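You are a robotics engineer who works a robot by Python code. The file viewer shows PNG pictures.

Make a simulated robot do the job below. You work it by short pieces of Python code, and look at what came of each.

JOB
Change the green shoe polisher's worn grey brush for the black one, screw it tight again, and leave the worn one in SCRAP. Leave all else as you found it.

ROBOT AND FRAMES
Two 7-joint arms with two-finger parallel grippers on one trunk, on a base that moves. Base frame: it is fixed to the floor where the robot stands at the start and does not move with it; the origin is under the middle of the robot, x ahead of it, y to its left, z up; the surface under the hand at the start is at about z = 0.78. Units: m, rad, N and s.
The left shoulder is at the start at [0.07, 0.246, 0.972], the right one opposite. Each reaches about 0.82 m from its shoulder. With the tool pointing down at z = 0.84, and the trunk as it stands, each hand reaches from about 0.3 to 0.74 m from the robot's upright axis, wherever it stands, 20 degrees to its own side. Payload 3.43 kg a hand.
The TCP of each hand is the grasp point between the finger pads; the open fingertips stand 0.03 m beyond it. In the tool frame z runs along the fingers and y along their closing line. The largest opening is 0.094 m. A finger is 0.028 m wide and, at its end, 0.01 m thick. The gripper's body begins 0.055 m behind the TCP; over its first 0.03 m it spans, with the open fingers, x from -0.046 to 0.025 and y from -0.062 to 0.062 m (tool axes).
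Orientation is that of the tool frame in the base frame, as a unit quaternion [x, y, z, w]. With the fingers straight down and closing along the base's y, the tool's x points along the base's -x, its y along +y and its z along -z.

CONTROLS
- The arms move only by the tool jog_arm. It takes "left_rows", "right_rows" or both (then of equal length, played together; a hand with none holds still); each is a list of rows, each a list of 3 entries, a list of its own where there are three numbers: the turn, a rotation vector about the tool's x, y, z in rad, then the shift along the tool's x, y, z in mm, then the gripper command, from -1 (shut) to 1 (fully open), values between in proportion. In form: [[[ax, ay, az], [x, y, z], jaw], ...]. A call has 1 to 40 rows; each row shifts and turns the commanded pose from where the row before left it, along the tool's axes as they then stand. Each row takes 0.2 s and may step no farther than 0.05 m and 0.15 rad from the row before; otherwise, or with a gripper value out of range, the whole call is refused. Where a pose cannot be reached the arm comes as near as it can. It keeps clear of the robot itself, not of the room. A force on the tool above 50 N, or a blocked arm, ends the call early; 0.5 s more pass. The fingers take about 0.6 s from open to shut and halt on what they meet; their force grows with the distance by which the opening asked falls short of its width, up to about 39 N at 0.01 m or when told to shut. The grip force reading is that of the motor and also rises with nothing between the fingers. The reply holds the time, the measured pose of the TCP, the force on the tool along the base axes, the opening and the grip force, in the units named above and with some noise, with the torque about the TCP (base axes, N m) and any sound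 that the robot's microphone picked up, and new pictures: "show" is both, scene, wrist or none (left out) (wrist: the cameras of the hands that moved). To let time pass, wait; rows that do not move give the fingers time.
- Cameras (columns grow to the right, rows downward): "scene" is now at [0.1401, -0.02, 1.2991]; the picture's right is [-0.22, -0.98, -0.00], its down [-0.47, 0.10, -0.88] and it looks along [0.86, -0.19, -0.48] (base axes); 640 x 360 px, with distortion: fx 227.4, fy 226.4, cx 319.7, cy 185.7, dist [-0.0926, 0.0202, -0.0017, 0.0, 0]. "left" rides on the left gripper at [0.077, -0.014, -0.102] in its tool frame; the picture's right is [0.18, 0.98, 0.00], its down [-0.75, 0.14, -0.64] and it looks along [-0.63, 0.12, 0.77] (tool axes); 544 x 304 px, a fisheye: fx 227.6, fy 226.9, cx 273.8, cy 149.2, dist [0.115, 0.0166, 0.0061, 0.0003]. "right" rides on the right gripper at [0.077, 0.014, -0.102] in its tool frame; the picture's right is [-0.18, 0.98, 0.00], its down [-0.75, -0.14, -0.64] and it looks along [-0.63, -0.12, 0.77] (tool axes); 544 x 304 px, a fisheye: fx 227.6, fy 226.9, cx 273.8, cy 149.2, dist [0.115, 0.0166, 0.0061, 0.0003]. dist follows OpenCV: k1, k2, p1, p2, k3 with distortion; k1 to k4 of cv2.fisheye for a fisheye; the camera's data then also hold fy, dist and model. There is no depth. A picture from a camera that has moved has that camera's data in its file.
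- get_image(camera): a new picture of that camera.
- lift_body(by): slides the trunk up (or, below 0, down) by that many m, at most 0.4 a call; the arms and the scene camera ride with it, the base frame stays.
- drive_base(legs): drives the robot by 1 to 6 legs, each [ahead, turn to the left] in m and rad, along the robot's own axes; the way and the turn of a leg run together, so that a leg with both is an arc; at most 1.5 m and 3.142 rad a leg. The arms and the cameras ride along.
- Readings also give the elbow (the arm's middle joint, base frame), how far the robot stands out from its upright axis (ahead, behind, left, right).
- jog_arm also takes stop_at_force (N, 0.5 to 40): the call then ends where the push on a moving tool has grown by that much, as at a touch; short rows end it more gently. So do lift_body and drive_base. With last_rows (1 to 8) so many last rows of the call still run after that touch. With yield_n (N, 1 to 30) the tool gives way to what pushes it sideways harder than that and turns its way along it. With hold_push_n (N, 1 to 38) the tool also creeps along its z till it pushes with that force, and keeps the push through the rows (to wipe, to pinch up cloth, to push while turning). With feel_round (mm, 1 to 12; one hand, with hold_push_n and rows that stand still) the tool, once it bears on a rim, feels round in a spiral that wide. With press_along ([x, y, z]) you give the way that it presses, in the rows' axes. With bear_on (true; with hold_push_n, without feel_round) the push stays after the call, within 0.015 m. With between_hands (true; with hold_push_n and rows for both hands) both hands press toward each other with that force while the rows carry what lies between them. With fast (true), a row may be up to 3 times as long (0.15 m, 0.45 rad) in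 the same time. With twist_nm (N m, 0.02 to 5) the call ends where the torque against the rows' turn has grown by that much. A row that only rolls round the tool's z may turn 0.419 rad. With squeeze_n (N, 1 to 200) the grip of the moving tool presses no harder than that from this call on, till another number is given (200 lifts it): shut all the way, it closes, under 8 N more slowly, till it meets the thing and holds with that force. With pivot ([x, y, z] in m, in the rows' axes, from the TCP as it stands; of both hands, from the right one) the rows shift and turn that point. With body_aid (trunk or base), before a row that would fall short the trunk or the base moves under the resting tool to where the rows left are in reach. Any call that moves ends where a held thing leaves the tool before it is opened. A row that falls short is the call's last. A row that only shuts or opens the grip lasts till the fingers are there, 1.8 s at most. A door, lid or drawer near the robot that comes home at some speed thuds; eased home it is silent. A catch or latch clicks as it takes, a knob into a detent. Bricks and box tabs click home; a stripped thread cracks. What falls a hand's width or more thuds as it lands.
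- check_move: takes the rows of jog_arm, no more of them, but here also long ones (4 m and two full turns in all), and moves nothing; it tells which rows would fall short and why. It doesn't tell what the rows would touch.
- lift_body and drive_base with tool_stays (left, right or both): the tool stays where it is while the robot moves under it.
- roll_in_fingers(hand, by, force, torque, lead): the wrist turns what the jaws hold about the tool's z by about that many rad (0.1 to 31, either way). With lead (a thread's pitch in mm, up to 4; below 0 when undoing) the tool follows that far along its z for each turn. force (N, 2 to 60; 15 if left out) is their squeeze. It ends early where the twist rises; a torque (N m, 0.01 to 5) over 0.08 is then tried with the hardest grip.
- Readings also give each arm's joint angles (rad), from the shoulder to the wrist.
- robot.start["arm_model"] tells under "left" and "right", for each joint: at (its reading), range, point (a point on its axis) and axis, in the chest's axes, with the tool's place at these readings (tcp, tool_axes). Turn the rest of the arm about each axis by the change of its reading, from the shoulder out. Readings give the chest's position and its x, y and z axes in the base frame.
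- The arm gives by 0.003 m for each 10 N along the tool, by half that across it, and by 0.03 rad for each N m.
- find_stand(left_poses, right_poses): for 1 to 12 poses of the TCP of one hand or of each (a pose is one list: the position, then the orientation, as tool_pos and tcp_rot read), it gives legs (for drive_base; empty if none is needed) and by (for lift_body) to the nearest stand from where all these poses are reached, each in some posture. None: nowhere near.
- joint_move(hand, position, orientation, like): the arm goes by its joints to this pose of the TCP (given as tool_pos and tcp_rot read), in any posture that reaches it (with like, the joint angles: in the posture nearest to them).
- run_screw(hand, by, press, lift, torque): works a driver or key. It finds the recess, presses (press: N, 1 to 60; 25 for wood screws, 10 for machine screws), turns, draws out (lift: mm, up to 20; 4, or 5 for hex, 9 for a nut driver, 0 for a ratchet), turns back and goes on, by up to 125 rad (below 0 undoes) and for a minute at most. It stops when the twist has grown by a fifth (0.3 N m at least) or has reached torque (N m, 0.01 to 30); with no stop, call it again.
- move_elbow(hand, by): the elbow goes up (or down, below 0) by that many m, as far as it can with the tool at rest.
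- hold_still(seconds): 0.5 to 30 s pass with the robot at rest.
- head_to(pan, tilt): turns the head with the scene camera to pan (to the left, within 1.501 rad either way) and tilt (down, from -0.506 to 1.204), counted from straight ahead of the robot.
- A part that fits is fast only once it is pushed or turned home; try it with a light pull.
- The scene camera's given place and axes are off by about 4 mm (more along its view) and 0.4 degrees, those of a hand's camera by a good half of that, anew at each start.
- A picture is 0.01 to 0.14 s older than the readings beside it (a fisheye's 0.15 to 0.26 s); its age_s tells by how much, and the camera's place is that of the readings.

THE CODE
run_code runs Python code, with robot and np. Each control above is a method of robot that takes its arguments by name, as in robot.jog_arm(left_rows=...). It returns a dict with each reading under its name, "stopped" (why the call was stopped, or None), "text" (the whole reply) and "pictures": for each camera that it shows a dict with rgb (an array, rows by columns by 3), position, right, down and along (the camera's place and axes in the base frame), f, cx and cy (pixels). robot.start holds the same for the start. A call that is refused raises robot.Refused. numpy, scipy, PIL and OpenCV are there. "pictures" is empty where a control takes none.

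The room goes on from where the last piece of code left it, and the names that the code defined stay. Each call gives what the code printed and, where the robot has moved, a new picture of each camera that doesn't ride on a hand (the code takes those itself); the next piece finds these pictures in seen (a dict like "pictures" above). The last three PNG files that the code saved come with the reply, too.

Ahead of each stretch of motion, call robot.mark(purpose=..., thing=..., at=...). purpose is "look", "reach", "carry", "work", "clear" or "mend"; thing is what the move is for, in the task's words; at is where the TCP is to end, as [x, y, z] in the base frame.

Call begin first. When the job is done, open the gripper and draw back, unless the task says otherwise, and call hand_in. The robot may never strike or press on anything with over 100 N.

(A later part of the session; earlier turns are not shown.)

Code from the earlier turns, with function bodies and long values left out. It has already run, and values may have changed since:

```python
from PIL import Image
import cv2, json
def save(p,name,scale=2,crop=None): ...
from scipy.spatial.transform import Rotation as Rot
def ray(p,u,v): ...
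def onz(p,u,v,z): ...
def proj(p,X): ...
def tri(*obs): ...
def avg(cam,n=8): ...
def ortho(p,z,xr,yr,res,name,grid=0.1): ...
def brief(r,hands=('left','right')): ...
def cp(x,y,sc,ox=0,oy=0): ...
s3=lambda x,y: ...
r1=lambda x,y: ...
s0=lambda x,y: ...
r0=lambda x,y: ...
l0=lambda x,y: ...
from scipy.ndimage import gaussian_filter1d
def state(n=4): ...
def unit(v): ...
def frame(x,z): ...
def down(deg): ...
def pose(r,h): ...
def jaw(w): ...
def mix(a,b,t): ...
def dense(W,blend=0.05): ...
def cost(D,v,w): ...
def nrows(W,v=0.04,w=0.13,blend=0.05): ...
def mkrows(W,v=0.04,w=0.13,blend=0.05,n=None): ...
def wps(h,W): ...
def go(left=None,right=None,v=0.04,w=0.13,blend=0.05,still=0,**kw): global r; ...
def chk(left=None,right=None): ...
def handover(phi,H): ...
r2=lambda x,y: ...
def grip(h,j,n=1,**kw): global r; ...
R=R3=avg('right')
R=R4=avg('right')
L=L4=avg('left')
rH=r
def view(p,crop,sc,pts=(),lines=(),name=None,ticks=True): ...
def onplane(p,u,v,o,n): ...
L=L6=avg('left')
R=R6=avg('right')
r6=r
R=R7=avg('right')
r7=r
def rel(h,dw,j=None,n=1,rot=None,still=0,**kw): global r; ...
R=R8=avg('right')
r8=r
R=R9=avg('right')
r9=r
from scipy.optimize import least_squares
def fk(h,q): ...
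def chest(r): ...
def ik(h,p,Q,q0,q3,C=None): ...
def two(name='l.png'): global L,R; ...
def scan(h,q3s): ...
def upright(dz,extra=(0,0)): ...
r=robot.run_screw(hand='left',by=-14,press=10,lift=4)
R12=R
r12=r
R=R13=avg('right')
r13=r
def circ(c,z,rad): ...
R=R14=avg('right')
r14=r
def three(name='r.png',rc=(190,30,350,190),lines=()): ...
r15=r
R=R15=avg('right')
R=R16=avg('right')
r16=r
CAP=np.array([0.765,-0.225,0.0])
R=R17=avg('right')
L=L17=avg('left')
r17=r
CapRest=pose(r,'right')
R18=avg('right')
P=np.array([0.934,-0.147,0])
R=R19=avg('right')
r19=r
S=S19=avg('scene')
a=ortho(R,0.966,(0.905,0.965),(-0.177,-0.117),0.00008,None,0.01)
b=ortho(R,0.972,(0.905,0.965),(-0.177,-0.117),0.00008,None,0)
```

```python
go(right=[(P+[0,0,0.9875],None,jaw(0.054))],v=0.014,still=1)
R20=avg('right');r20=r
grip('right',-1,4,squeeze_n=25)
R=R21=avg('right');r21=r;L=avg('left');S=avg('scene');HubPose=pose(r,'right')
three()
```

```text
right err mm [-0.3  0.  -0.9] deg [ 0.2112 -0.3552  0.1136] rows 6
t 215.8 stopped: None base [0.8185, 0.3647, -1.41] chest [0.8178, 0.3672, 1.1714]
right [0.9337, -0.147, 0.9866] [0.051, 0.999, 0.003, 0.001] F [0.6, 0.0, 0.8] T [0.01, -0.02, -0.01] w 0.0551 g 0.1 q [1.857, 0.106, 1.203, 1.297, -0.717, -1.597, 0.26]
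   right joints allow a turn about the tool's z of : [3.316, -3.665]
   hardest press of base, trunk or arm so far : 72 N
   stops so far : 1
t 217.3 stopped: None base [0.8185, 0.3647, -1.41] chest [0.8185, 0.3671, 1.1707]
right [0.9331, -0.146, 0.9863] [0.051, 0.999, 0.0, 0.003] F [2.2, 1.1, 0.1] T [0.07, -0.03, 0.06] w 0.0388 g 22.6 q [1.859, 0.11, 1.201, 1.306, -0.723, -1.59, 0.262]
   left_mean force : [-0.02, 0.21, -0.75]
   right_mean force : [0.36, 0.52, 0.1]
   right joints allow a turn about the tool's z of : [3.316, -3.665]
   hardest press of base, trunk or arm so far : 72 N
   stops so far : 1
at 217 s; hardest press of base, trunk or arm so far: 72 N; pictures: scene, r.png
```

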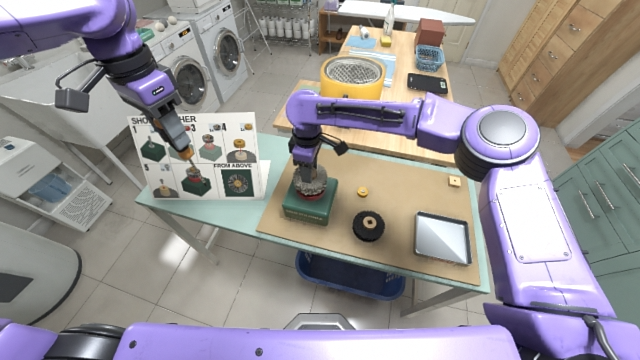

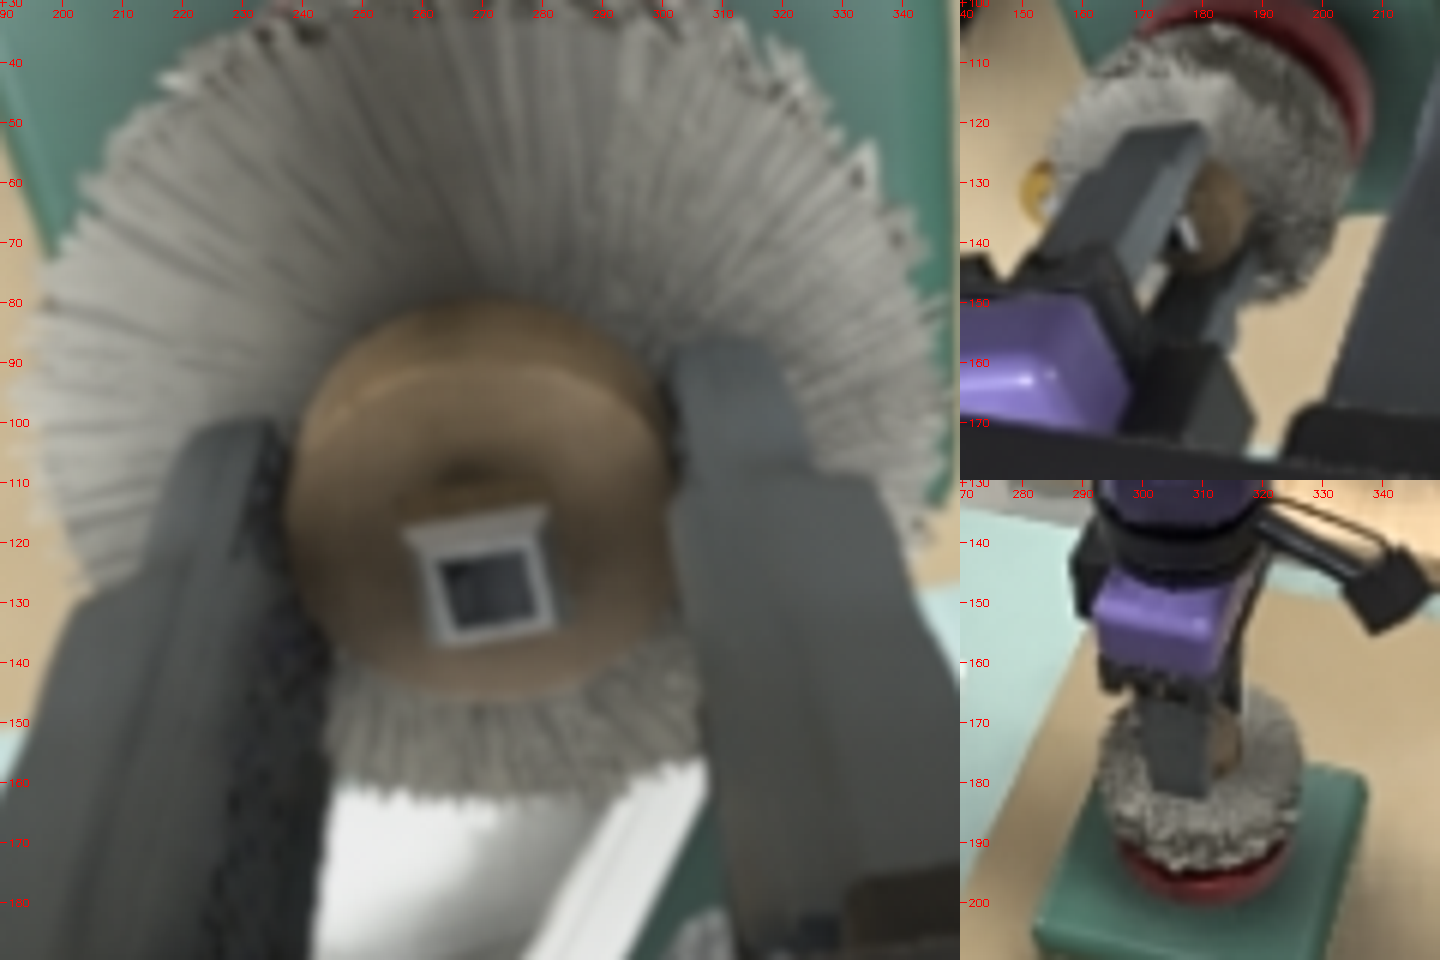

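```python
TR=np.array([0.504,-0.082,0])
robot.mark(purpose='carry',thing='worn grey brush, to SCRAP',at=(TR+[0,0,0.864]).tolist())
rel('right',[0,0,46],n=10,stop_at_force=10,still=2)
R=R22=avg('right');r22=r;L=L22=avg('left');S=S22=avg('scene')
save(R,'a.png',2.5);three()
ortho(S,0.817,(0.38,0.64),(-0.21,0.05),0.0004,'b.png',0.02);
```

```text
moved mm [-0.6  0.4 47.5]
t 219.9 stopped: None base [0.8185, 0.3647, -1.41] chest [0.8184, 0.3671, 1.1703]
right [0.9325, -0.1456, 1.0338] [0.052, 0.999, -0.001, 0.001] F [0.5, 1.3, -1.3] T [0.06, -0.07, 0.0] w 0.0388 g 22.9 q [1.929, 0.115, 1.243, 1.29, -0.63, -1.691, 0.288]
   left_mean force : [0.66, -0.28, -1.01]
   right_mean force : [0.35, 0.96, -0.47]
   right joints allow a turn about the tool's z of : [3.316, -4.014]
   hardest press of base, trunk or arm so far : 72 N
   stops so far : 1
at 220 s; hardest press of base, trunk or arm so far: 72 N; pictures: scene, a.png, r.png, b.png
```

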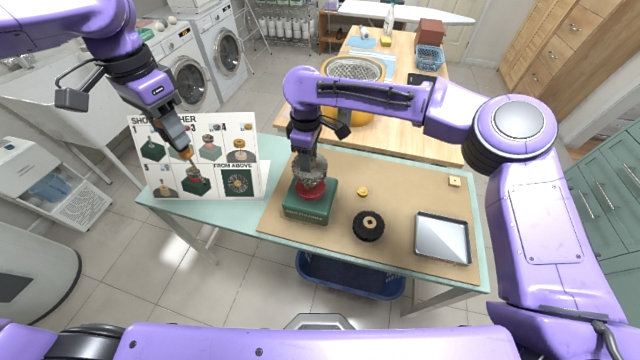

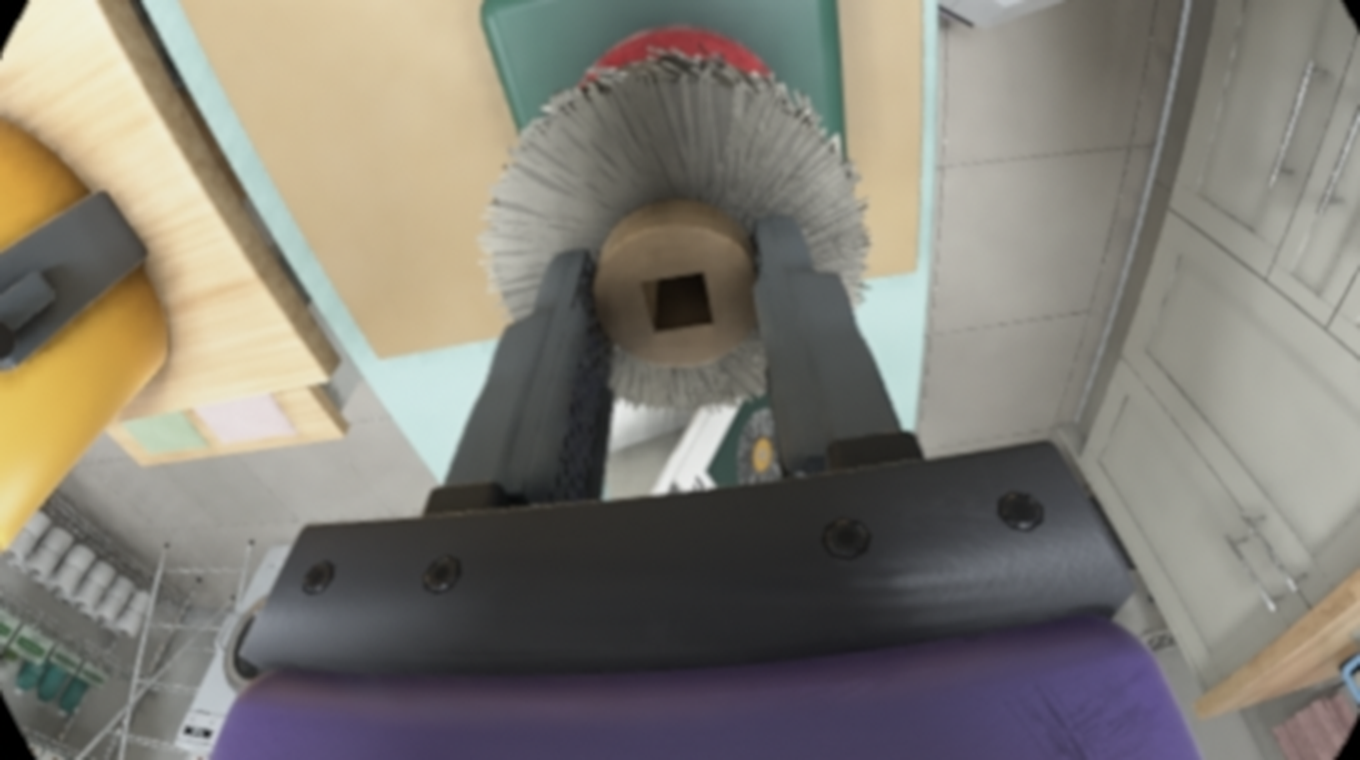

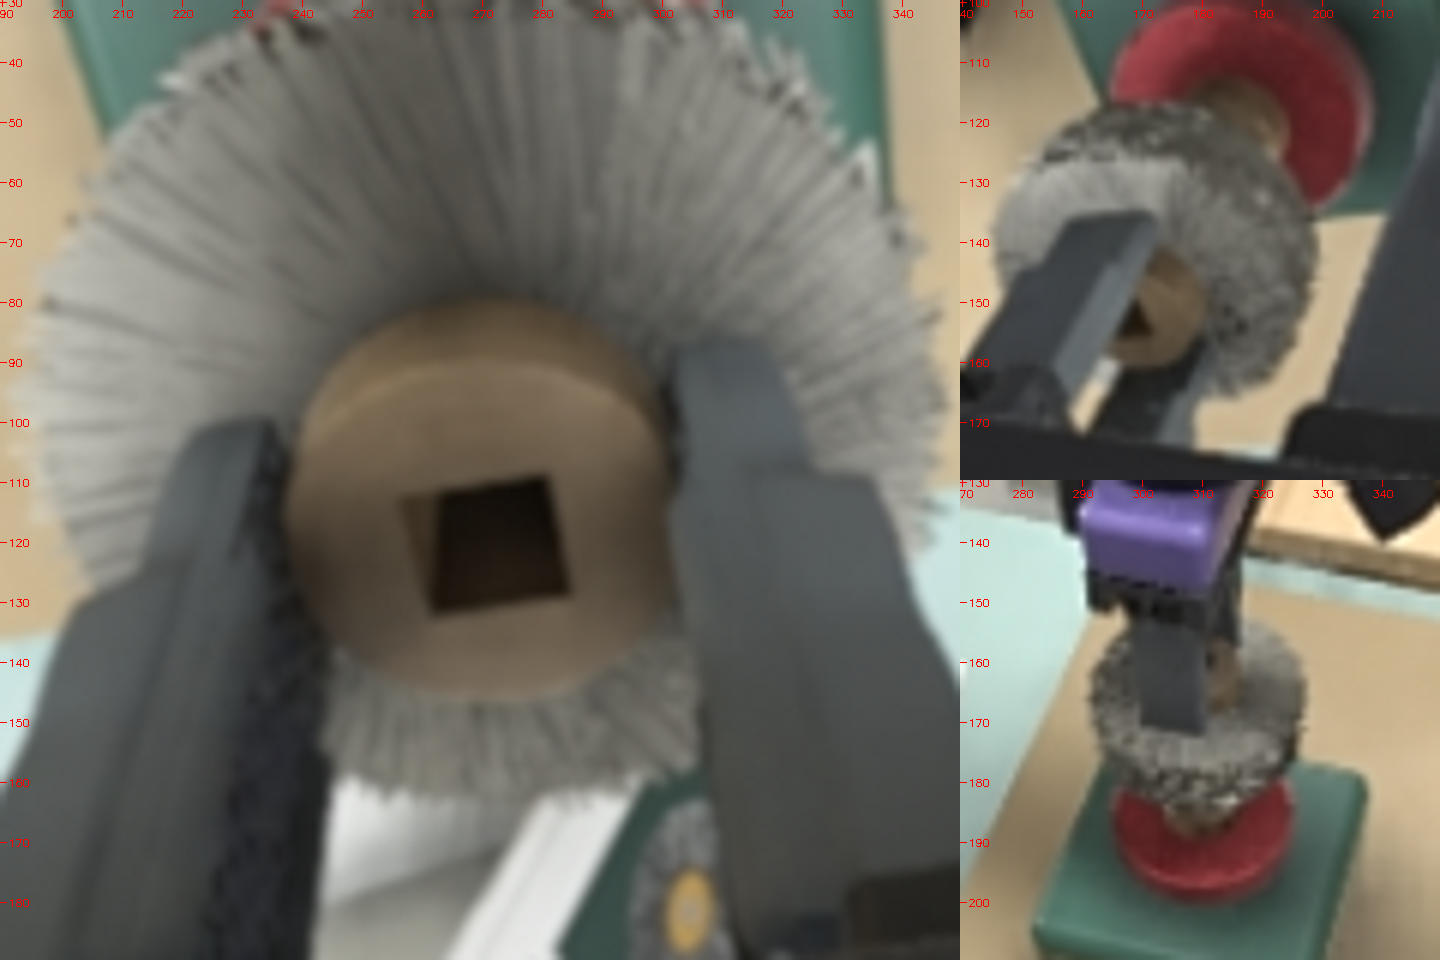

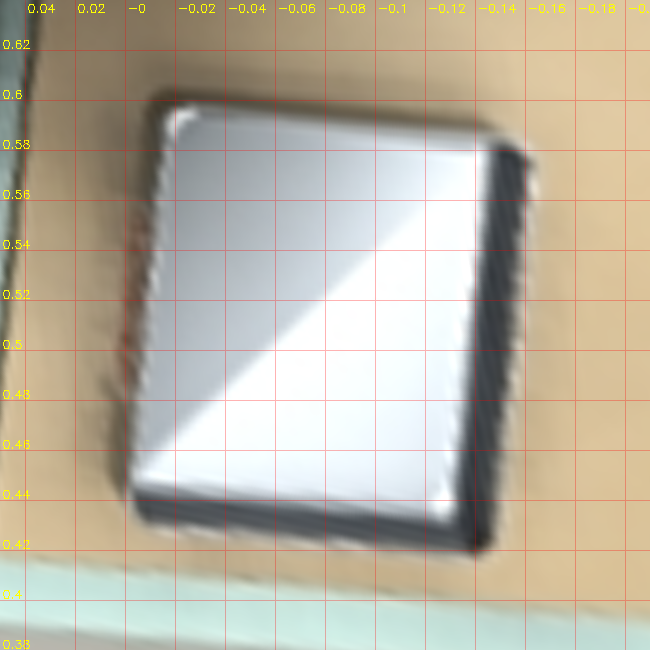

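```python
TR=np.array([0.506,-0.083,0]);p0=pose(r,'right')[0]
go(right=[(p0+[0,0,0.055],),(TR+[0.03,-0.005,1.0],down(174)),(TR+[0,0,0.93],),(TR+[0,0,0.877],)],v=0.035,blend=0.027)
rel('right',[0,0,-22],n=11,stop_at_force=3)
R=R23=avg('right');save(R,'r.png',2.5);r23=r
S=S23=avg('scene');L=L23=avg('left')
Image.fromarray(np.hstack([view(L,(150,90,220,160),10),view(S,(275,150,345,220),10)])).save('l.png')
```

```text
right err mm [-0.4 -0.9  1.8] deg [0.1204 0.1084 0.1551] rows 19
t 224.3 stopped: None base [0.8185, 0.3647, -1.41] chest [0.8186, 0.3682, 1.1705]
right [0.5056, -0.0839, 0.8788] [0.051, 0.999, 0.001, -0.001] F [-1.1, 0.2, -0.6] T [-0.03, 0.0, 0.0] w 0.0388 g 23.0 q [1.943, 1.51, 0.878, 2.087, -1.269, -1.529, -0.267]
   right joints allow a turn about the tool's z of : [3.142, -2.618]
   hardest press of base, trunk or arm so far : 72 N
   stops so far : 1
moved mm [  1.2  -0.2 -19.2]
t 227.1 stopped: stopped in row 11 (right hand): the force on the tool changed by as much as was asked; the commanded pose now lies on the row's line, as far along as the tool got base [0.8185, 0.3647, -1.41] chest [0.8187, 0.3681, 1.1704]
right [0.5068, -0.0841, 0.8596] [0.051, 0.999, 0.001, -0.002] F [-0.5, -0.3, 0.9] T [-0.01, -0.05, -0.02] w 0.0388 g 22.7 q [1.913, 1.482, 0.848, 2.065, -1.316, -1.454, -0.284]
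   right joints allow a turn about the tool's z of : [3.316, -2.618]
   hardest press of base, trunk or arm so far : 72 N
   stops so far : 1
   stopped in row 11 (right hand) : the force on the tool changed by as much as was asked; the commanded pose now lies on the row's line, as far along as the tool got
at 227 s; hardest press of base, trunk or arm so far: 72 N; pictures: scene, r.png, l.png
```

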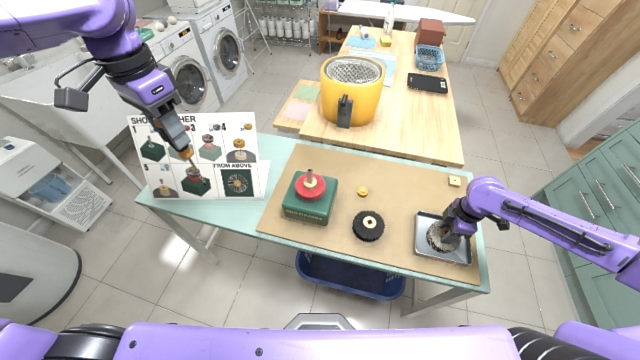

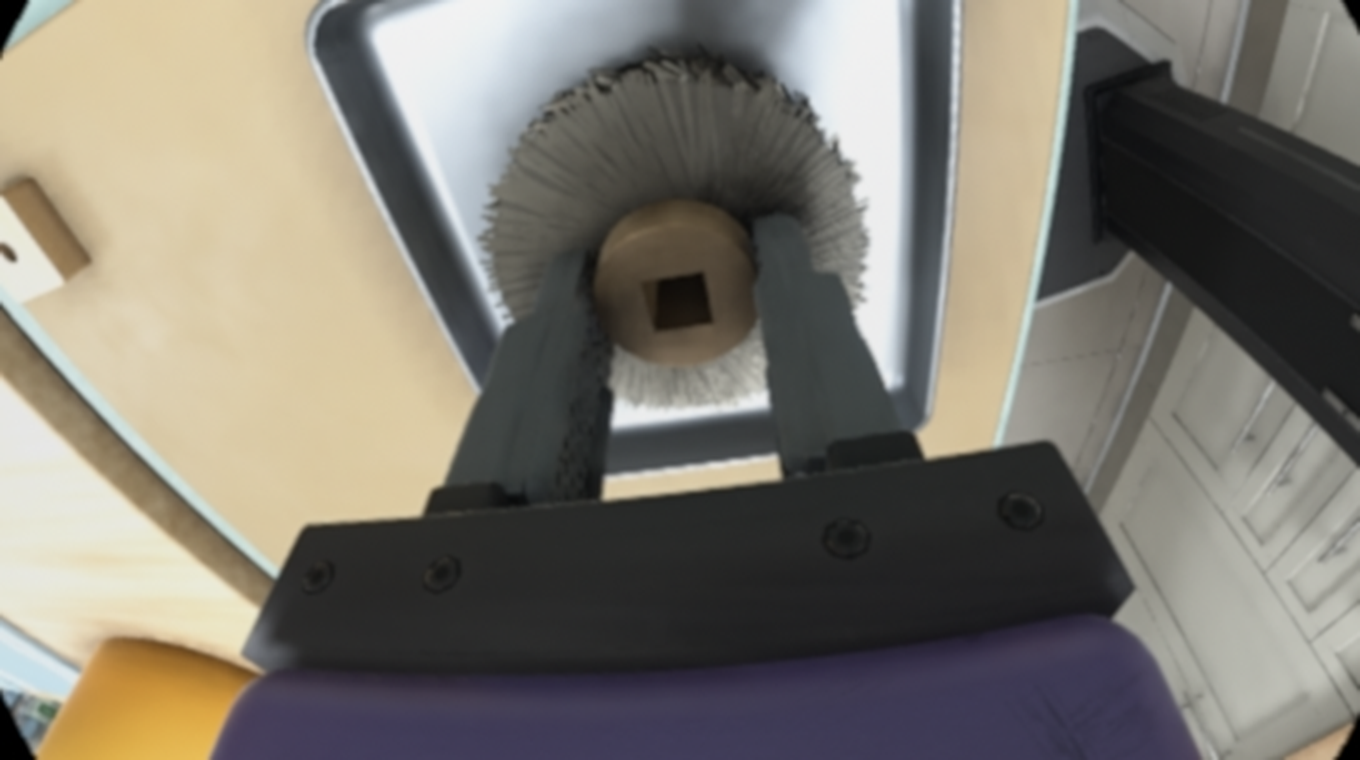

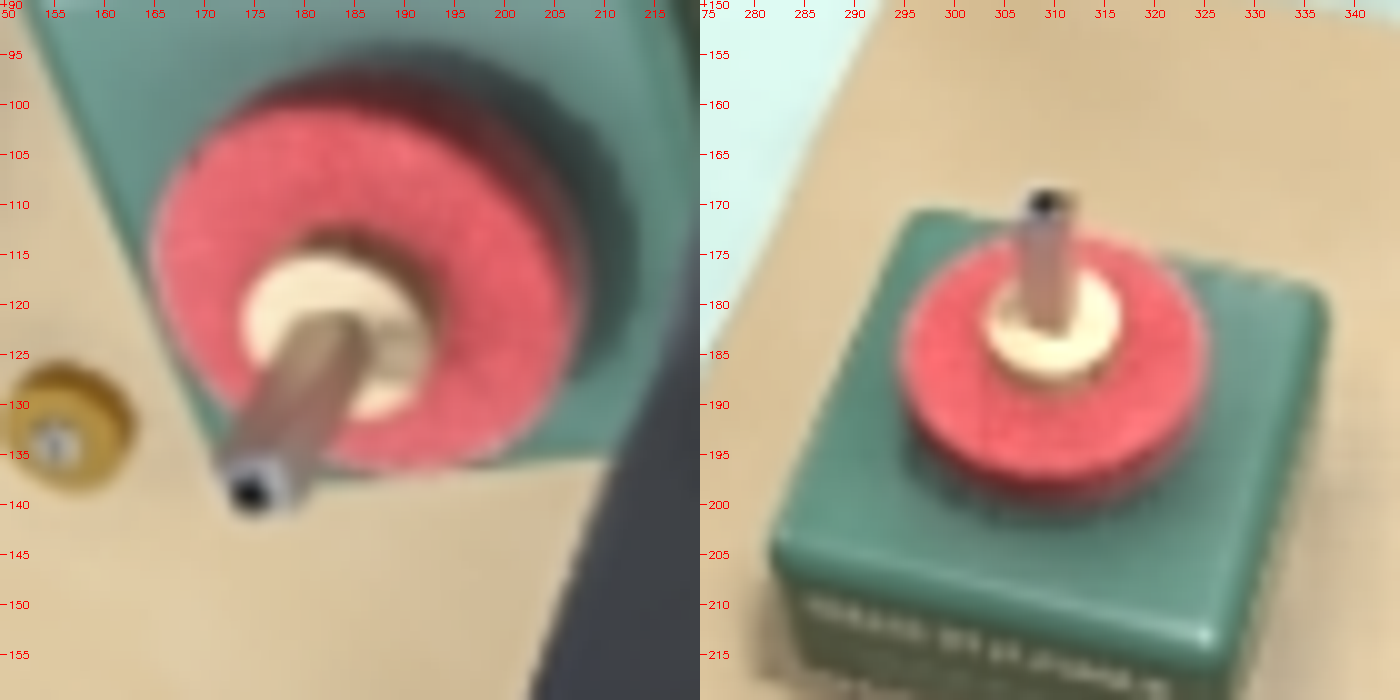

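```python
p0=pose(r,'right')[0]
robot.mark(purpose='clear',thing='worn grey brush',at=(p0+[0,0,0.05]).tolist())
grip('right',jaw(0.06),1)
B=np.array([0.738,-0.0855,0])
robot.mark(purpose='reach',thing='black brush',at=(B+[0,0,0.858]).tolist())
go(right=[(p0+[0,0,0.07],),(B+[0,0,0.92],down(199)),(B+[0,0,0.886],)],v=0.035,blend=0.035,still=1)
R=R24=avg('right');r24=r
def yaw(Q): x=Q.apply([1,0,0]);return np.degrees(np.arctan2(x[1],x[0]))%360
def hole(p,c,z,name=None,a0=0):
    res=0.0001;n=600
    im=ortho(p,z,(c[0]-0.03,c[0]+0.03),(c[1]-0.03,c[1]+0.03),res,None,0)
    g=cv2.GaussianBlur(np.log(im.astype(float).mean(2)+20),(0,0),3)
    from scipy.ndimage import map_coordinates as mc
    from scipy.optimize import minimize
    def px(X): return [(c[0]+0.03-X[:,0])/res,(c[1]+0.03-X[:,1])/res]
    def edges(q,off,ext=0.7):
        out=[]
        for k in range(4):
            a=np.radians(q[2]+90*k);nn=np.array([np.cos(a),np.sin(a)]);tt=np.array([-nn[1],nn[0]])
            out.append(c[:2]+q[:2]/1000+nn*(q[3]+off)/1000+np.outer(np.linspace(-ext,ext,25)*q[3]/1000,tt))
        return np.vstack(out)
    def f(q,o): return -(mc(g,px(edges(q,o)),order=1)-mc(g,px(edges(q,-o)),order=1)).mean()
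    q=min(([x,y,a0,7.5] for x in range(-5,6) for y in range(-5,6)),key=lambda q:f(np.array(q,float),1.2))
    for o in(1.0,0.4):
        q=np.array(q,float);q=minimize(f,q,args=(o,),method='Nelder-Mead',options=dict(initial_simplex=np.vstack([q,q+np.diag([.5,.5,2,.3])]))).x
    E=np.array(px(edges(q,0,1)))[::-1].T
    cv2.polylines(im,[np.round(E).astype(np.int32)],True,(255,0,255),1)
    return np.r_[c[:2]+q[:2]/1000,z],q[2],2*q[3],im
ims=[]
for p,rr,z,a0 in[(R22,r22,None,-6),(R23,r23,None,-6),(R24,r24,0.838,19)]:
    pp,Q=pose(rr,'right');X,a,s,im=hole(p,pp,z or pp[2]-0.0203,a0=a0);ims.append(im)
    print(X,a,s,'in tool',Q.inv().apply(X-pp)*1000,'rel angle',a+180-yaw(Q))
Image.fromarray(np.hstack([i[:600,:600] for i in ims])).save('a.png')
```

```text
t 227.6 stopped: None base [0.8185, 0.3647, -1.41] chest [0.8187, 0.3682, 1.1705]
right [0.5068, -0.0842, 0.8594] [0.051, 0.999, 0.001, -0.002] F [0.3, 0.0, 0.4] T [-0.03, 0.03, -0.02] w 0.0601 g 0.0 q [1.913, 1.482, 0.848, 2.065, -1.316, -1.452, -0.286]
   left_mean force : [0.19, -0.13, -1.22]
   right_mean force : [0.11, -0.21, -0.33]
   right joints allow a turn about the tool's z of : [3.316, -2.618]
   hardest press of base, trunk or arm so far : 72 N
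   stops so far : 1
right err mm [-1.3  0.4 -0.7] deg [ 0.3767 -0.1692 -0.2448] rows 11
t 230.4 stopped: None base [0.8185, 0.3647, -1.41] chest [0.8191, 0.3676, 1.1703]
right [0.7367, -0.0851, 0.8853] [-0.163, 0.987, 0.003, 0.002] F [-1.0, -0.3, -0.6] T [-0.02, 0.01, -0.03] w 0.0601 g 0.0 q [1.81, 0.763, 1.026, 2.002, -1.175, -1.363, -0.162]
   right joints allow a turn about the tool's z of : [4.538, -2.967]
   hardest press of base, trunk or arm so far : 72 N
   stops so far : 1
[ 0.9334 -0.1471  1.0135] -5.439096204927354 14.894199577892726 in tool [-1.0062 -1.3402 20.3047] rel angle 0.5201374638895686
[ 0.5058 -0.0855  0.8393] -5.431705857669289 14.914008068977537 in tool [ 0.8163 -1.5494 20.3008] rel angle 0.41302911711807155
[ 0.7385 -0.088   0.838 ] 19.889770483635928 14.396785592956364 in tool [-0.5661 -3.6056 47.285 ] rel angle 1.1353548295158191
at 230 s; hardest press of base, trunk or arm so far: 72 N; pictures: scene, a.png
```

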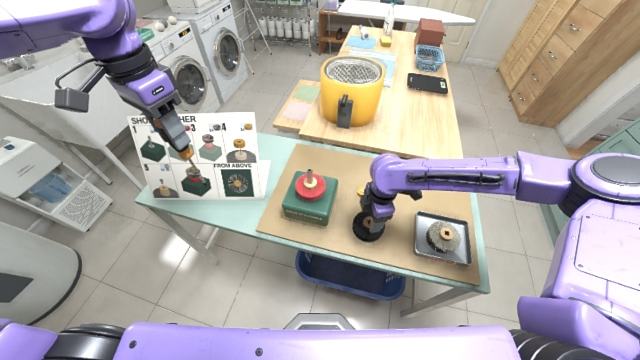

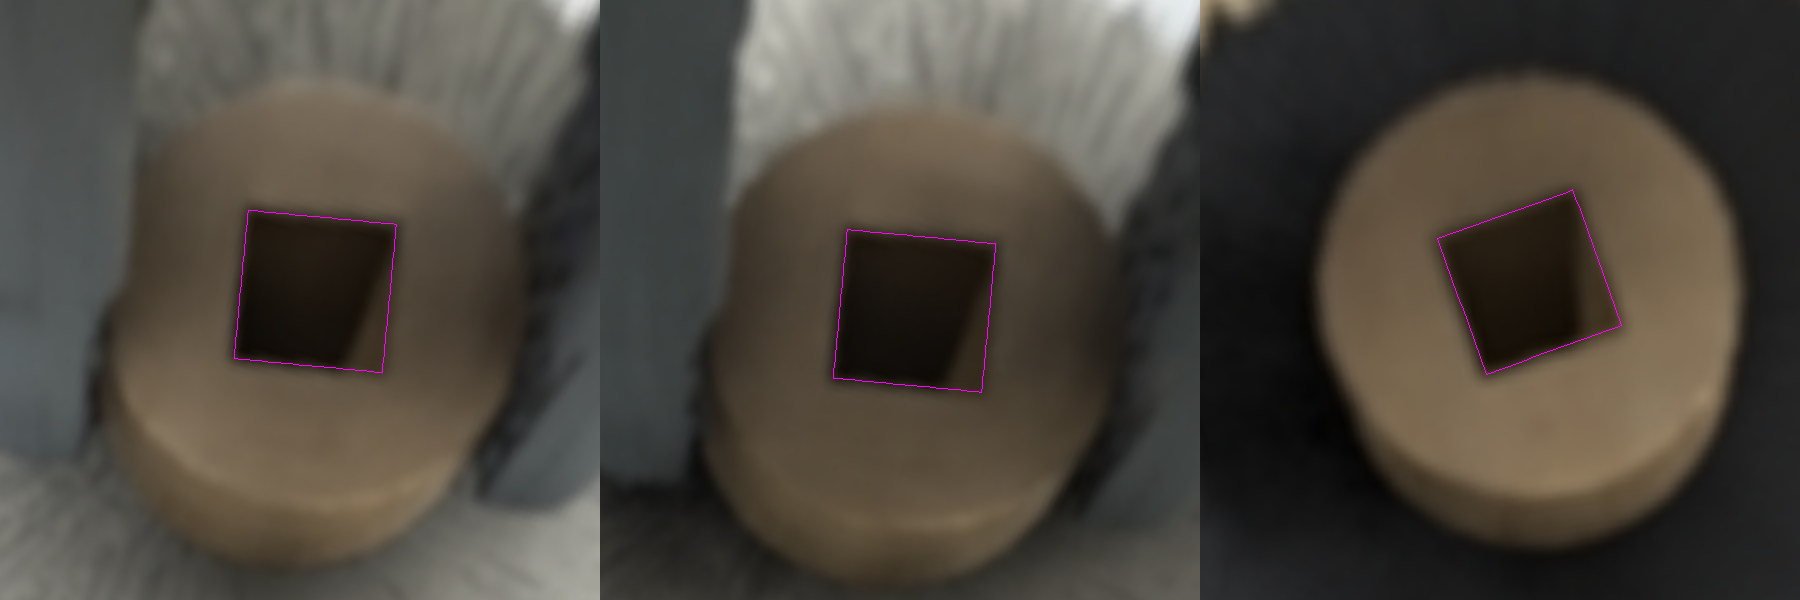

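```python
pairs=[(R4,rH),(R6,r6),(R7,r7),(R8,r8),(R9,r9),(R12,r12),(R13,r13),(R14,r14),(R15,r15),(R16,r16),(R17,r17),(R19,r19),(R20,r20),(R21,r21),(R22,r22),(R23,r23),(R24,r24)]
ps=[];qs=[]
for p,rr in pairs:
    pp,Q=pose(rr,'right');ps.append(Q.inv().apply(p['position']-pp));qs.append(Q.inv()*Rot.from_matrix(np.stack([p['right'],p['down'],p['along']],1)))
CP=np.mean(ps,0);CQ=Rot.concatenate(qs).mean()
print(CP,np.std(ps,0)*1000,np.std([(CQ.inv()*q).as_rotvec() for q in qs],0)*1000)
def at_pose(p,pp,Q):
    M=(Q*CQ).as_matrix();o=dict(p);o.update(position=pp+Q.apply(CP),right=M[:,0],down=M[:,1],along=M[:,2]);return o
def tool_from_cam(p):
    Q=Rot.from_matrix(np.stack([p['right'],p['down'],p['along']],1))*CQ.inv();return p['position']-Q.apply(CP),Q
def inhand(p,dz):
    X,a,s,im=hole(at_pose(p,np.zeros(3),down(180)),np.zeros(3),-dz);return down(180).inv().apply(X)*1000,a,s
print(inhand(R22,0.0203),inhand(R23,0.0203))
for dz in(0.045,0.0473,0.05): print(inhand(R24,dz))
for p,rr in pairs[8:]: print(tool_from_cam(p)[0],pose(rr,'right')[0])
```

```text
[ 0.0766  0.015  -0.102 ] [1.1131 0.7356 0.6792] [1.6568 1.4085 1.1667]
(array([-0.5477, -1.375 , 20.3   ]), np.float64(0.5948673909156081), np.float64(15.01449538246834)) (array([-0.5341, -1.3977, 20.3   ]), np.float64(0.5913476204245964), np.float64(15.096220750742464))
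(array([ 2.5668, -3.475 , 45.    ]), np.float64(1.1636265392385479), np.float64(14.069433815032733))
(array([ 1.407, -3.766, 47.3  ]), np.float64(1.144296914658739), np.float64(14.28474284952378))
(array([ 0.0458, -4.1125, 50.    ]), np.float64(1.1257404636235084), np.float64(14.544610348469455))
[ 0.9338 -0.1471  1.0009] [ 0.9343 -0.1469  1.0009]
[ 0.9331 -0.1475  1.0248] [ 0.9348 -0.1481  1.0247]
[ 0.7639 -0.224   0.8241] [ 0.7654 -0.2237  0.8234]
[ 0.9345 -0.148   1.0356] [ 0.9336 -0.1476  1.0353]
[ 0.9336 -0.1471  0.9876] [ 0.9337 -0.147   0.9866]
[ 0.9342 -0.1452  0.9857] [ 0.9331 -0.146   0.9863]
[ 0.9337 -0.1459  1.0326] [ 0.9325 -0.1456  1.0338]
[ 0.5062 -0.0844  0.8584] [ 0.5068 -0.0841  0.8596]
[ 0.7379 -0.0843  0.8863] [ 0.7367 -0.0851  0.8853]
at 230 s; hardest press of base, trunk or arm so far: 72 N; pictures: none, as the robot has not moved
```

```python
pp,Q=pose(r,'right')
go(right=[(pp+Q.apply([0.0015,-0.0023,0])*[1,1,0]+[0,0,-0.0275],Rot.from_rotvec(np.radians([-0.2,0.1,0.55]))*Q,jaw(0.054))],v=0.012)
grip('right',-1,4,squeeze_n=30)
R=R25=avg('right');r25=r
print(inhand(R25,0.0203))
Image.fromarray(np.hstack([view(p,(220,60,320,160),8) for p in(R22,R25)])).save('r.png')
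```

```text
right err mm [ 1.6808 -0.4399  0.    ] deg [-0.139  -0.1584 -0.0794] rows 5
t 231.9 stopped: None base [0.8185, 0.3647, -1.41] chest [0.8189, 0.3676, 1.169]
right [0.7377, -0.0882, 0.8578] [-0.167, 0.986, 0.0, 0.002] F [0.5, 0.5, -0.2] T [0.02, 0.03, 0.01] w 0.0538 g 0.1 q [1.74, 0.745, 1.023, 1.963, -1.25, -1.323, -0.178]
   right joints allow a turn about the tool's z of : [4.538, -2.793]
   hardest press of base, trunk or arm so far : 72 N
   stops so far : 1
t 233.5 stopped: None base [0.8185, 0.3647, -1.41] chest [0.8189, 0.3677, 1.169]
right [0.7378, -0.0883, 0.8578] [-0.167, 0.986, 0.0, 0.002] F [-0.3, 1.2, 0.2] T [0.0, -0.03, 0.0] w 0.0392 g 26.3 q [1.74, 0.745, 1.023, 1.962, -1.25, -1.323, -0.18]
   left_mean force : [0.03, 0.05, -0.95]
   right_mean force : [-0.07, 0.11, 0.3]
   right joints allow a turn about the tool's z of : [4.538, -2.793]
   hardest press of base, trunk or arm so far : 72 N
   stops so far : 1
(array([-1.5438, -0.7615, 20.3   ]), np.float64(0.8530731160950635), np.float64(14.37665738076209))
at 234 s; hardest press of base, trunk or arm so far: 72 N; pictures: scene, r.png
```

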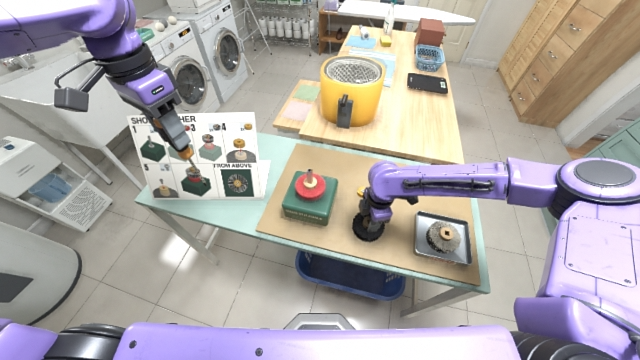

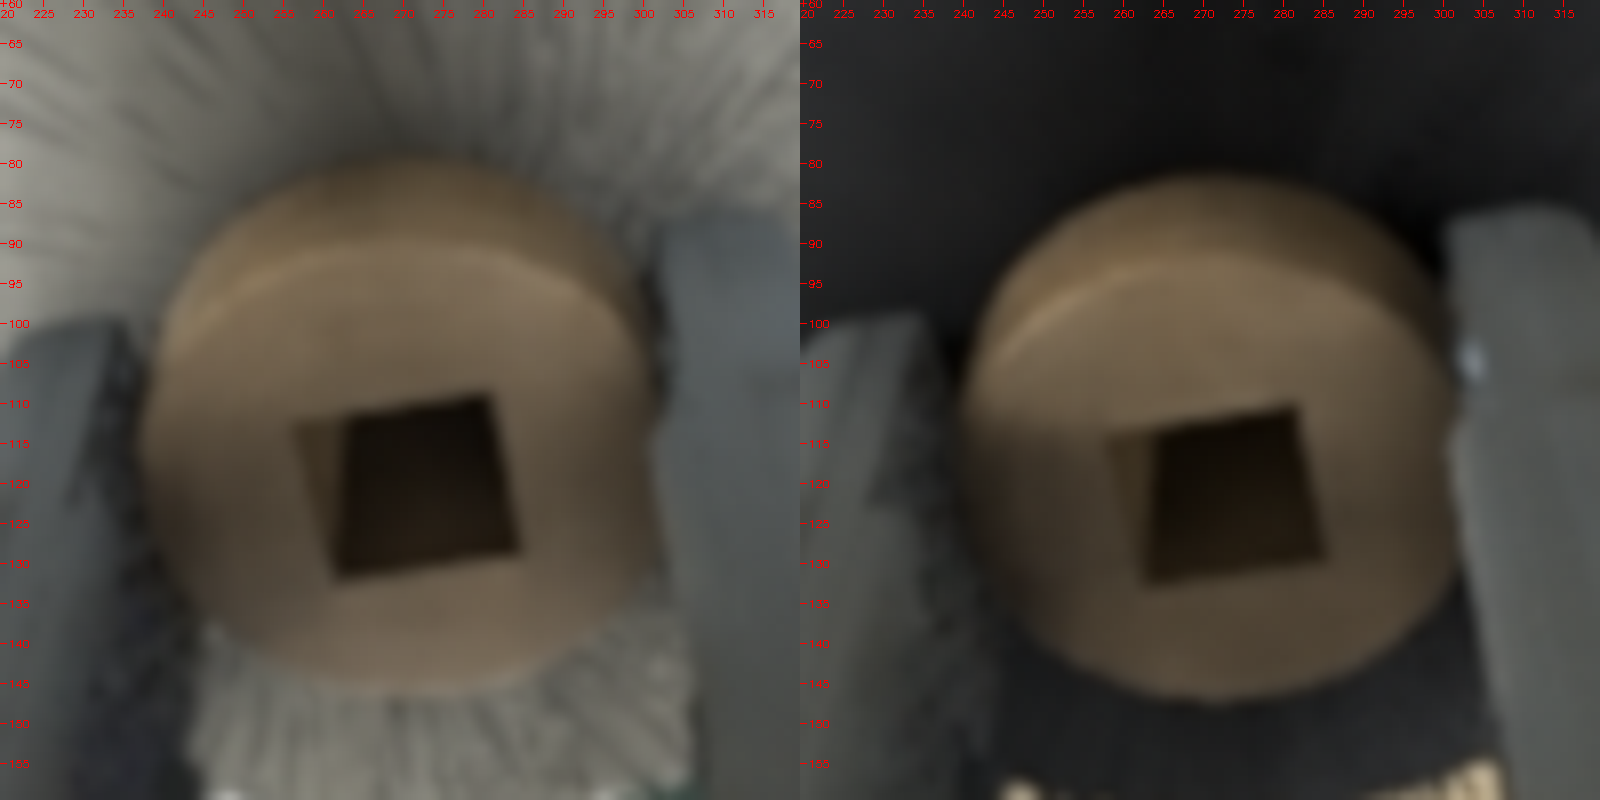

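```python
from scipy.ndimage import map_coordinates as mc
ims=[]
for p in(R22,R23,R25):
    im=ortho(at_pose(p,np.zeros(3),down(180)),-0.0203,(-0.03,0.03),(-0.03,0.03),0.0001,None,0)[:600,:600]
    im=np.clip(im.astype(float)*1.8,0,255).astype(np.uint8)
    X,a,s=inhand(p,0.0203);c=(int(round((300-X[1]*10)*8)),int(round((300+X[0]*10)*8)))
    cv2.circle(im,c,210*8,(255,0,255),1,cv2.LINE_AA,3);ims.append(im)
Image.fromarray(np.hstack(ims)).save('a.png')
print(tri((R24,)+tuple(proj(R24,hole(R24,pose(r24,'right')[0],0.838,a0=19)[0])[0]),(L4,351.7,23.5),(L6,356.6,30.6),r2(1085,397),(R3,)+cp(1183,506,2.5)))
```

```text
(array([ 0.7386, -0.0851,  0.84  ]), [array([3.9, 1.8]), array([-0.2,  0.2]), array([-0.8,  0.7]), array([0.5, 1. ]), array([-2.7, -1.9])])
at 234 s; hardest press of base, trunk or arm so far: 72 N; pictures: a.png
```

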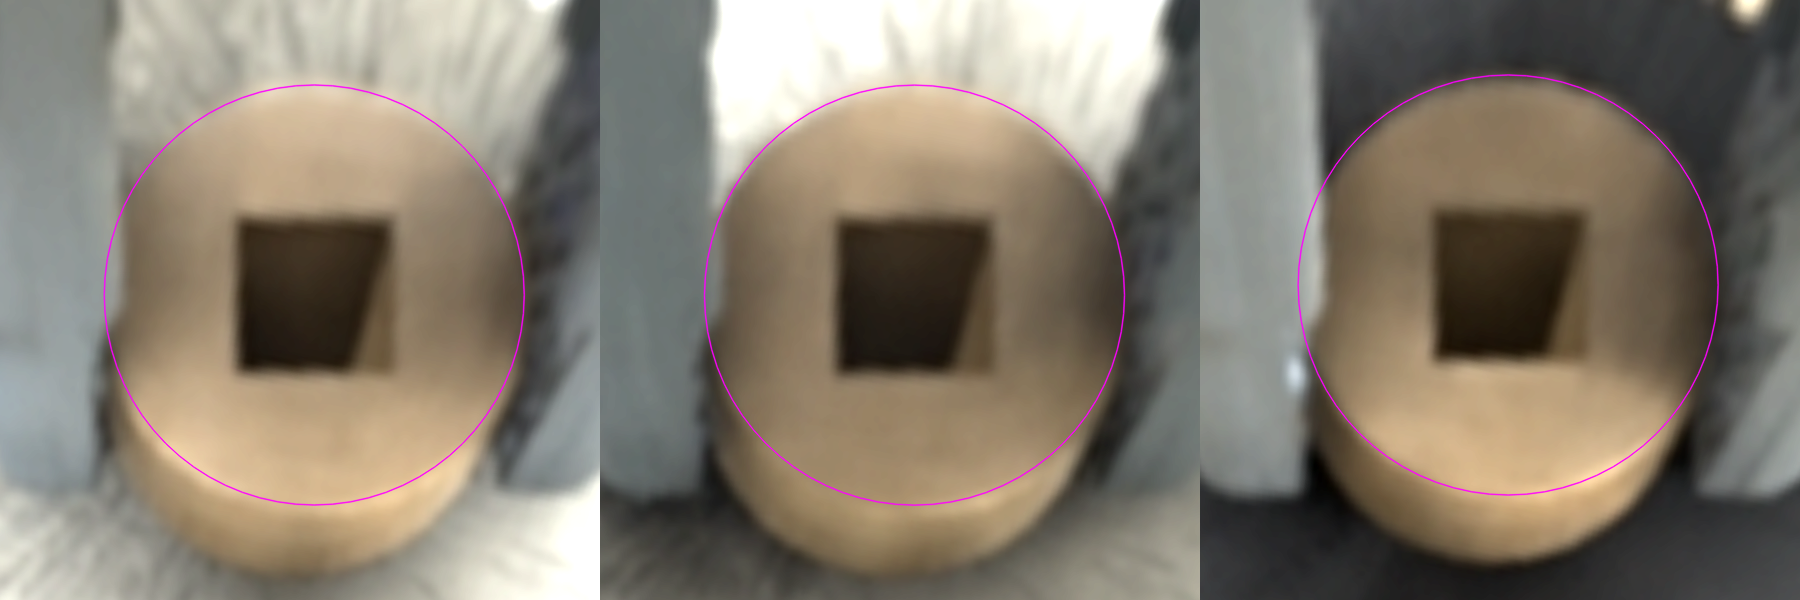

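```python
p0=pose(r,'right')[0];T=np.array([0.9327,-0.1457,0])
robot.mark(purpose='carry',thing='black brush, onto the spindle',at=(T+[0,0,0.986]).tolist())
go(right=[(p0*[1,1,0]+[0.01,-0.003,1.085],down(190)),(T+[0,0,1.085],down(173.8)),(T+[0,0,1.052],)],v=0.035,blend=0.08,still=2)
R=R26=avg('right');r26=r;L=L26=avg('left');S=S26=avg('scene')
print(inhand(R,0.0203));pc,Qc=tool_from_cam(R);print(pc,Qc.apply([0,0,1]),yaw(Qc))
save(R,'a.png',2.5);three()
```

```text
right err mm [ 0.7  1.6 -1.1] deg [-0.2226  0.1268  0.2407] rows 14
t 236.9 stopped: None base [0.8185, 0.3647, -1.41] chest [0.8179, 0.3683, 1.1695]
right [0.9334, -0.1441, 1.0509] [0.052, 0.999, -0.002, -0.001] F [0.3, 0.8, -0.5] T [-0.01, 0.01, -0.04] w 0.0392 g 26.6 q [2.035, 0.086, 1.154, 1.286, -0.52, -1.653, 0.237]
   left_mean force : [0.22, -0.27, -0.65]
   right_mean force : [0.42, 0.26, -0.93]
   right joints allow a turn about the tool's z of : [2.967, -4.014]
   hardest press of base, trunk or arm so far : 72 N
   stops so far : 1
(array([-1.4473, -0.9947, 20.3   ]), np.float64(0.7095178068388235), np.float64(14.579978975778761))
[ 0.9339 -0.1446  1.0519] [-0.0009 -0.0029 -1.    ] 174.2684946344892
at 237 s; hardest press of base, trunk or arm so far: 72 N; pictures: scene, a.png, r.png
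```

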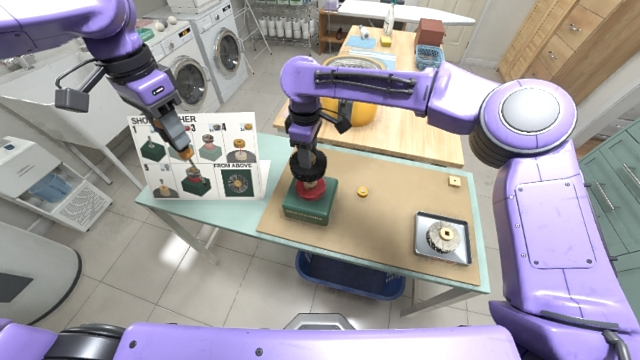

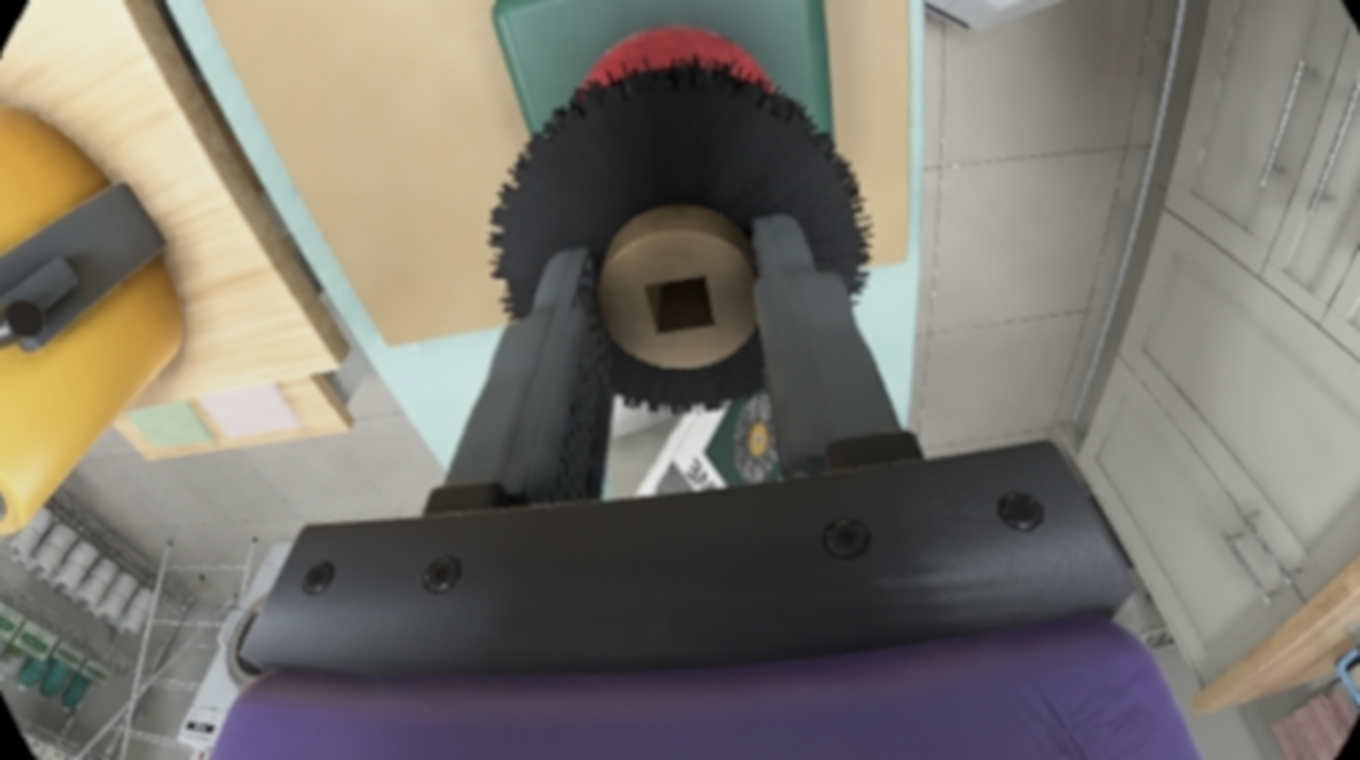

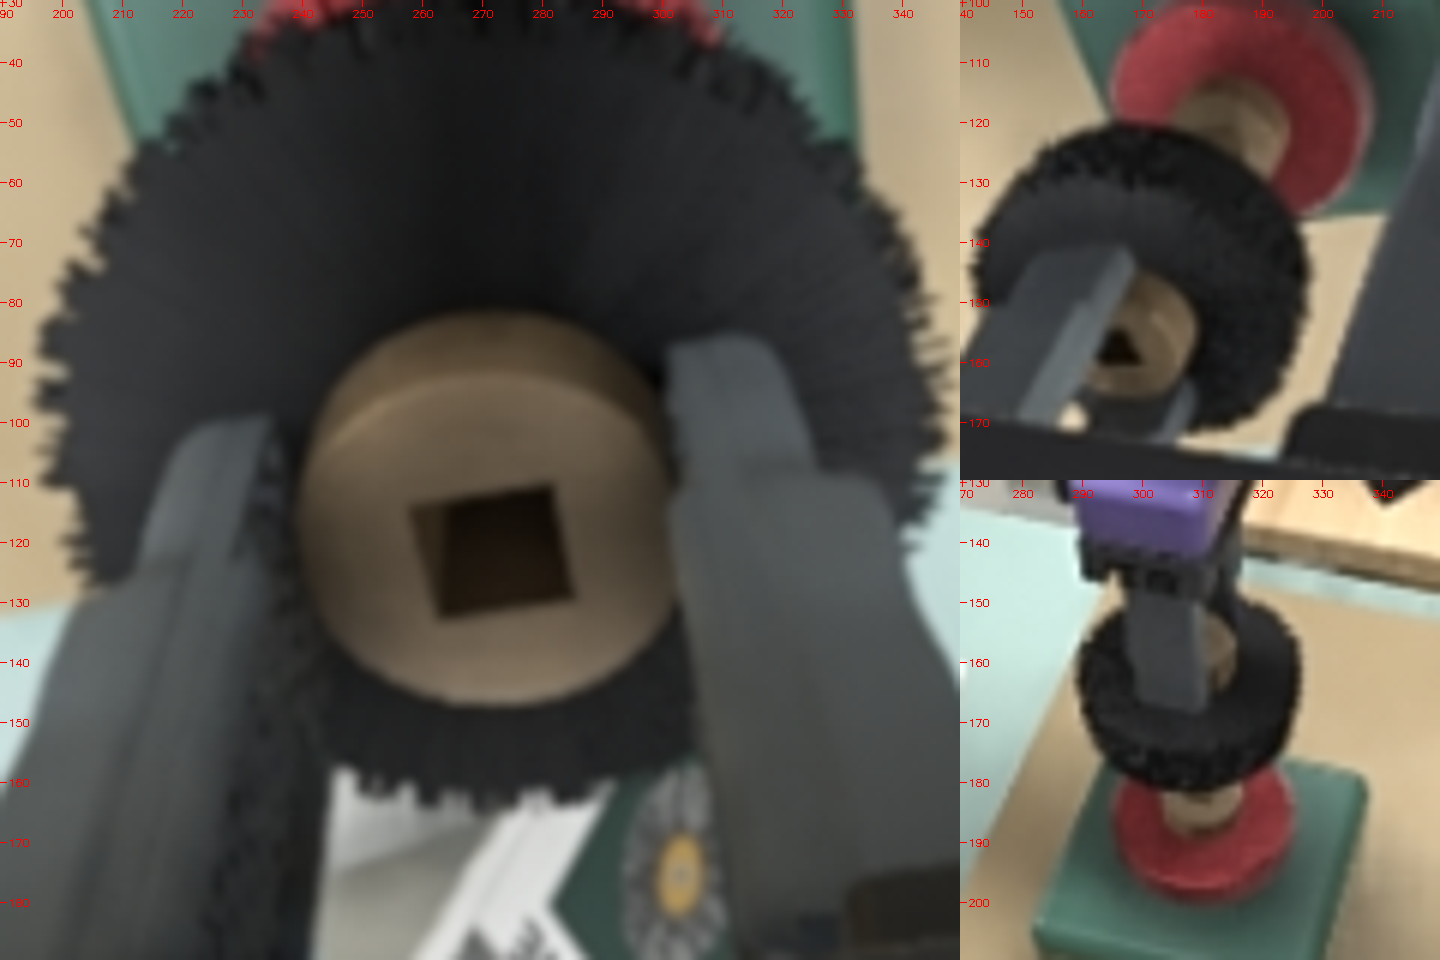

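```python
from scipy.optimize import minimize
def redfit(p,z):
    c=at_pose(p,np.array([0,0,z]),down(180));res=0.0002
    im=ortho(c,0.903,(-0.07,0.0),(-0.06,0.06),res,None,0).astype(float)
    red=(im[...,0]-im[...,1])
    pts=[]
    for a in np.radians(np.linspace(-42,42,43)):
        rr=np.linspace(0.052,0.036,161);X=np.stack([-rr*np.cos(a),rr*np.sin(a)-0.002],1)
        v=mc(red,[(0-X[:,0])/res,(0.06-X[:,1])/res],order=1);th=(v[:20].mean()+v.max())/2
        pts.append(X[np.argmax(v>th)])
    pts=np.array(pts)
    s=least_squares(lambda q:np.linalg.norm(pts-q[:2],axis=1)-0.045,[0,0],loss='soft_l1',f_scale=0.0003)
    return s.x*1000,np.std(s.fun)*1000,im.astype(np.uint8)
a=redfit(R22,1.0332);b=redfit(R26,1.0514);print(a[:2],b[:2])
g=[ortho(at_pose(p,np.array([0,0,z]),down(180)),0.868,(-0.08,0.0),(-0.09,0.09),0.0002,None,0.01) for p,z in((R22,1.0332),(R26,1.0514))]
for im in g:
    for row in(150,200,250):
        v=(im[row-5:row+5,:,0].astype(float)).mean(0);dv=np.gradient(gaussian_filter1d(v,6));i=np.argmin(dv[:200]);j=700+np.argmax(dv[700:]);print(row,90-i*0.2,90-j*0.2,90-(i+j)*0.1)
Image.fromarray(np.vstack(g)).save('b.png');Image.fromarray(np.vstack([a[2],b[2]])).save('a.png')
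```

```text
(array([-5.684 , -1.8676]), np.float64(0.5192532759142198)) (array([-4.9655, -2.2947]), np.float64(0.3351951256740041))
150 75.4 -76.80000000000001 -0.7000000000000028
200 75.2 -77.0 -0.9000000000000057
250 82.0 -77.20000000000002 2.3999999999999915
150 73.6 -77.80000000000001 -2.1000000000000085
200 73.4 -77.80000000000001 -2.200000000000003
250 82.0 -77.80000000000001 2.0999999999999943
at 237 s; hardest press of base, trunk or arm so far: 72 N; pictures: b.png, a.png
```

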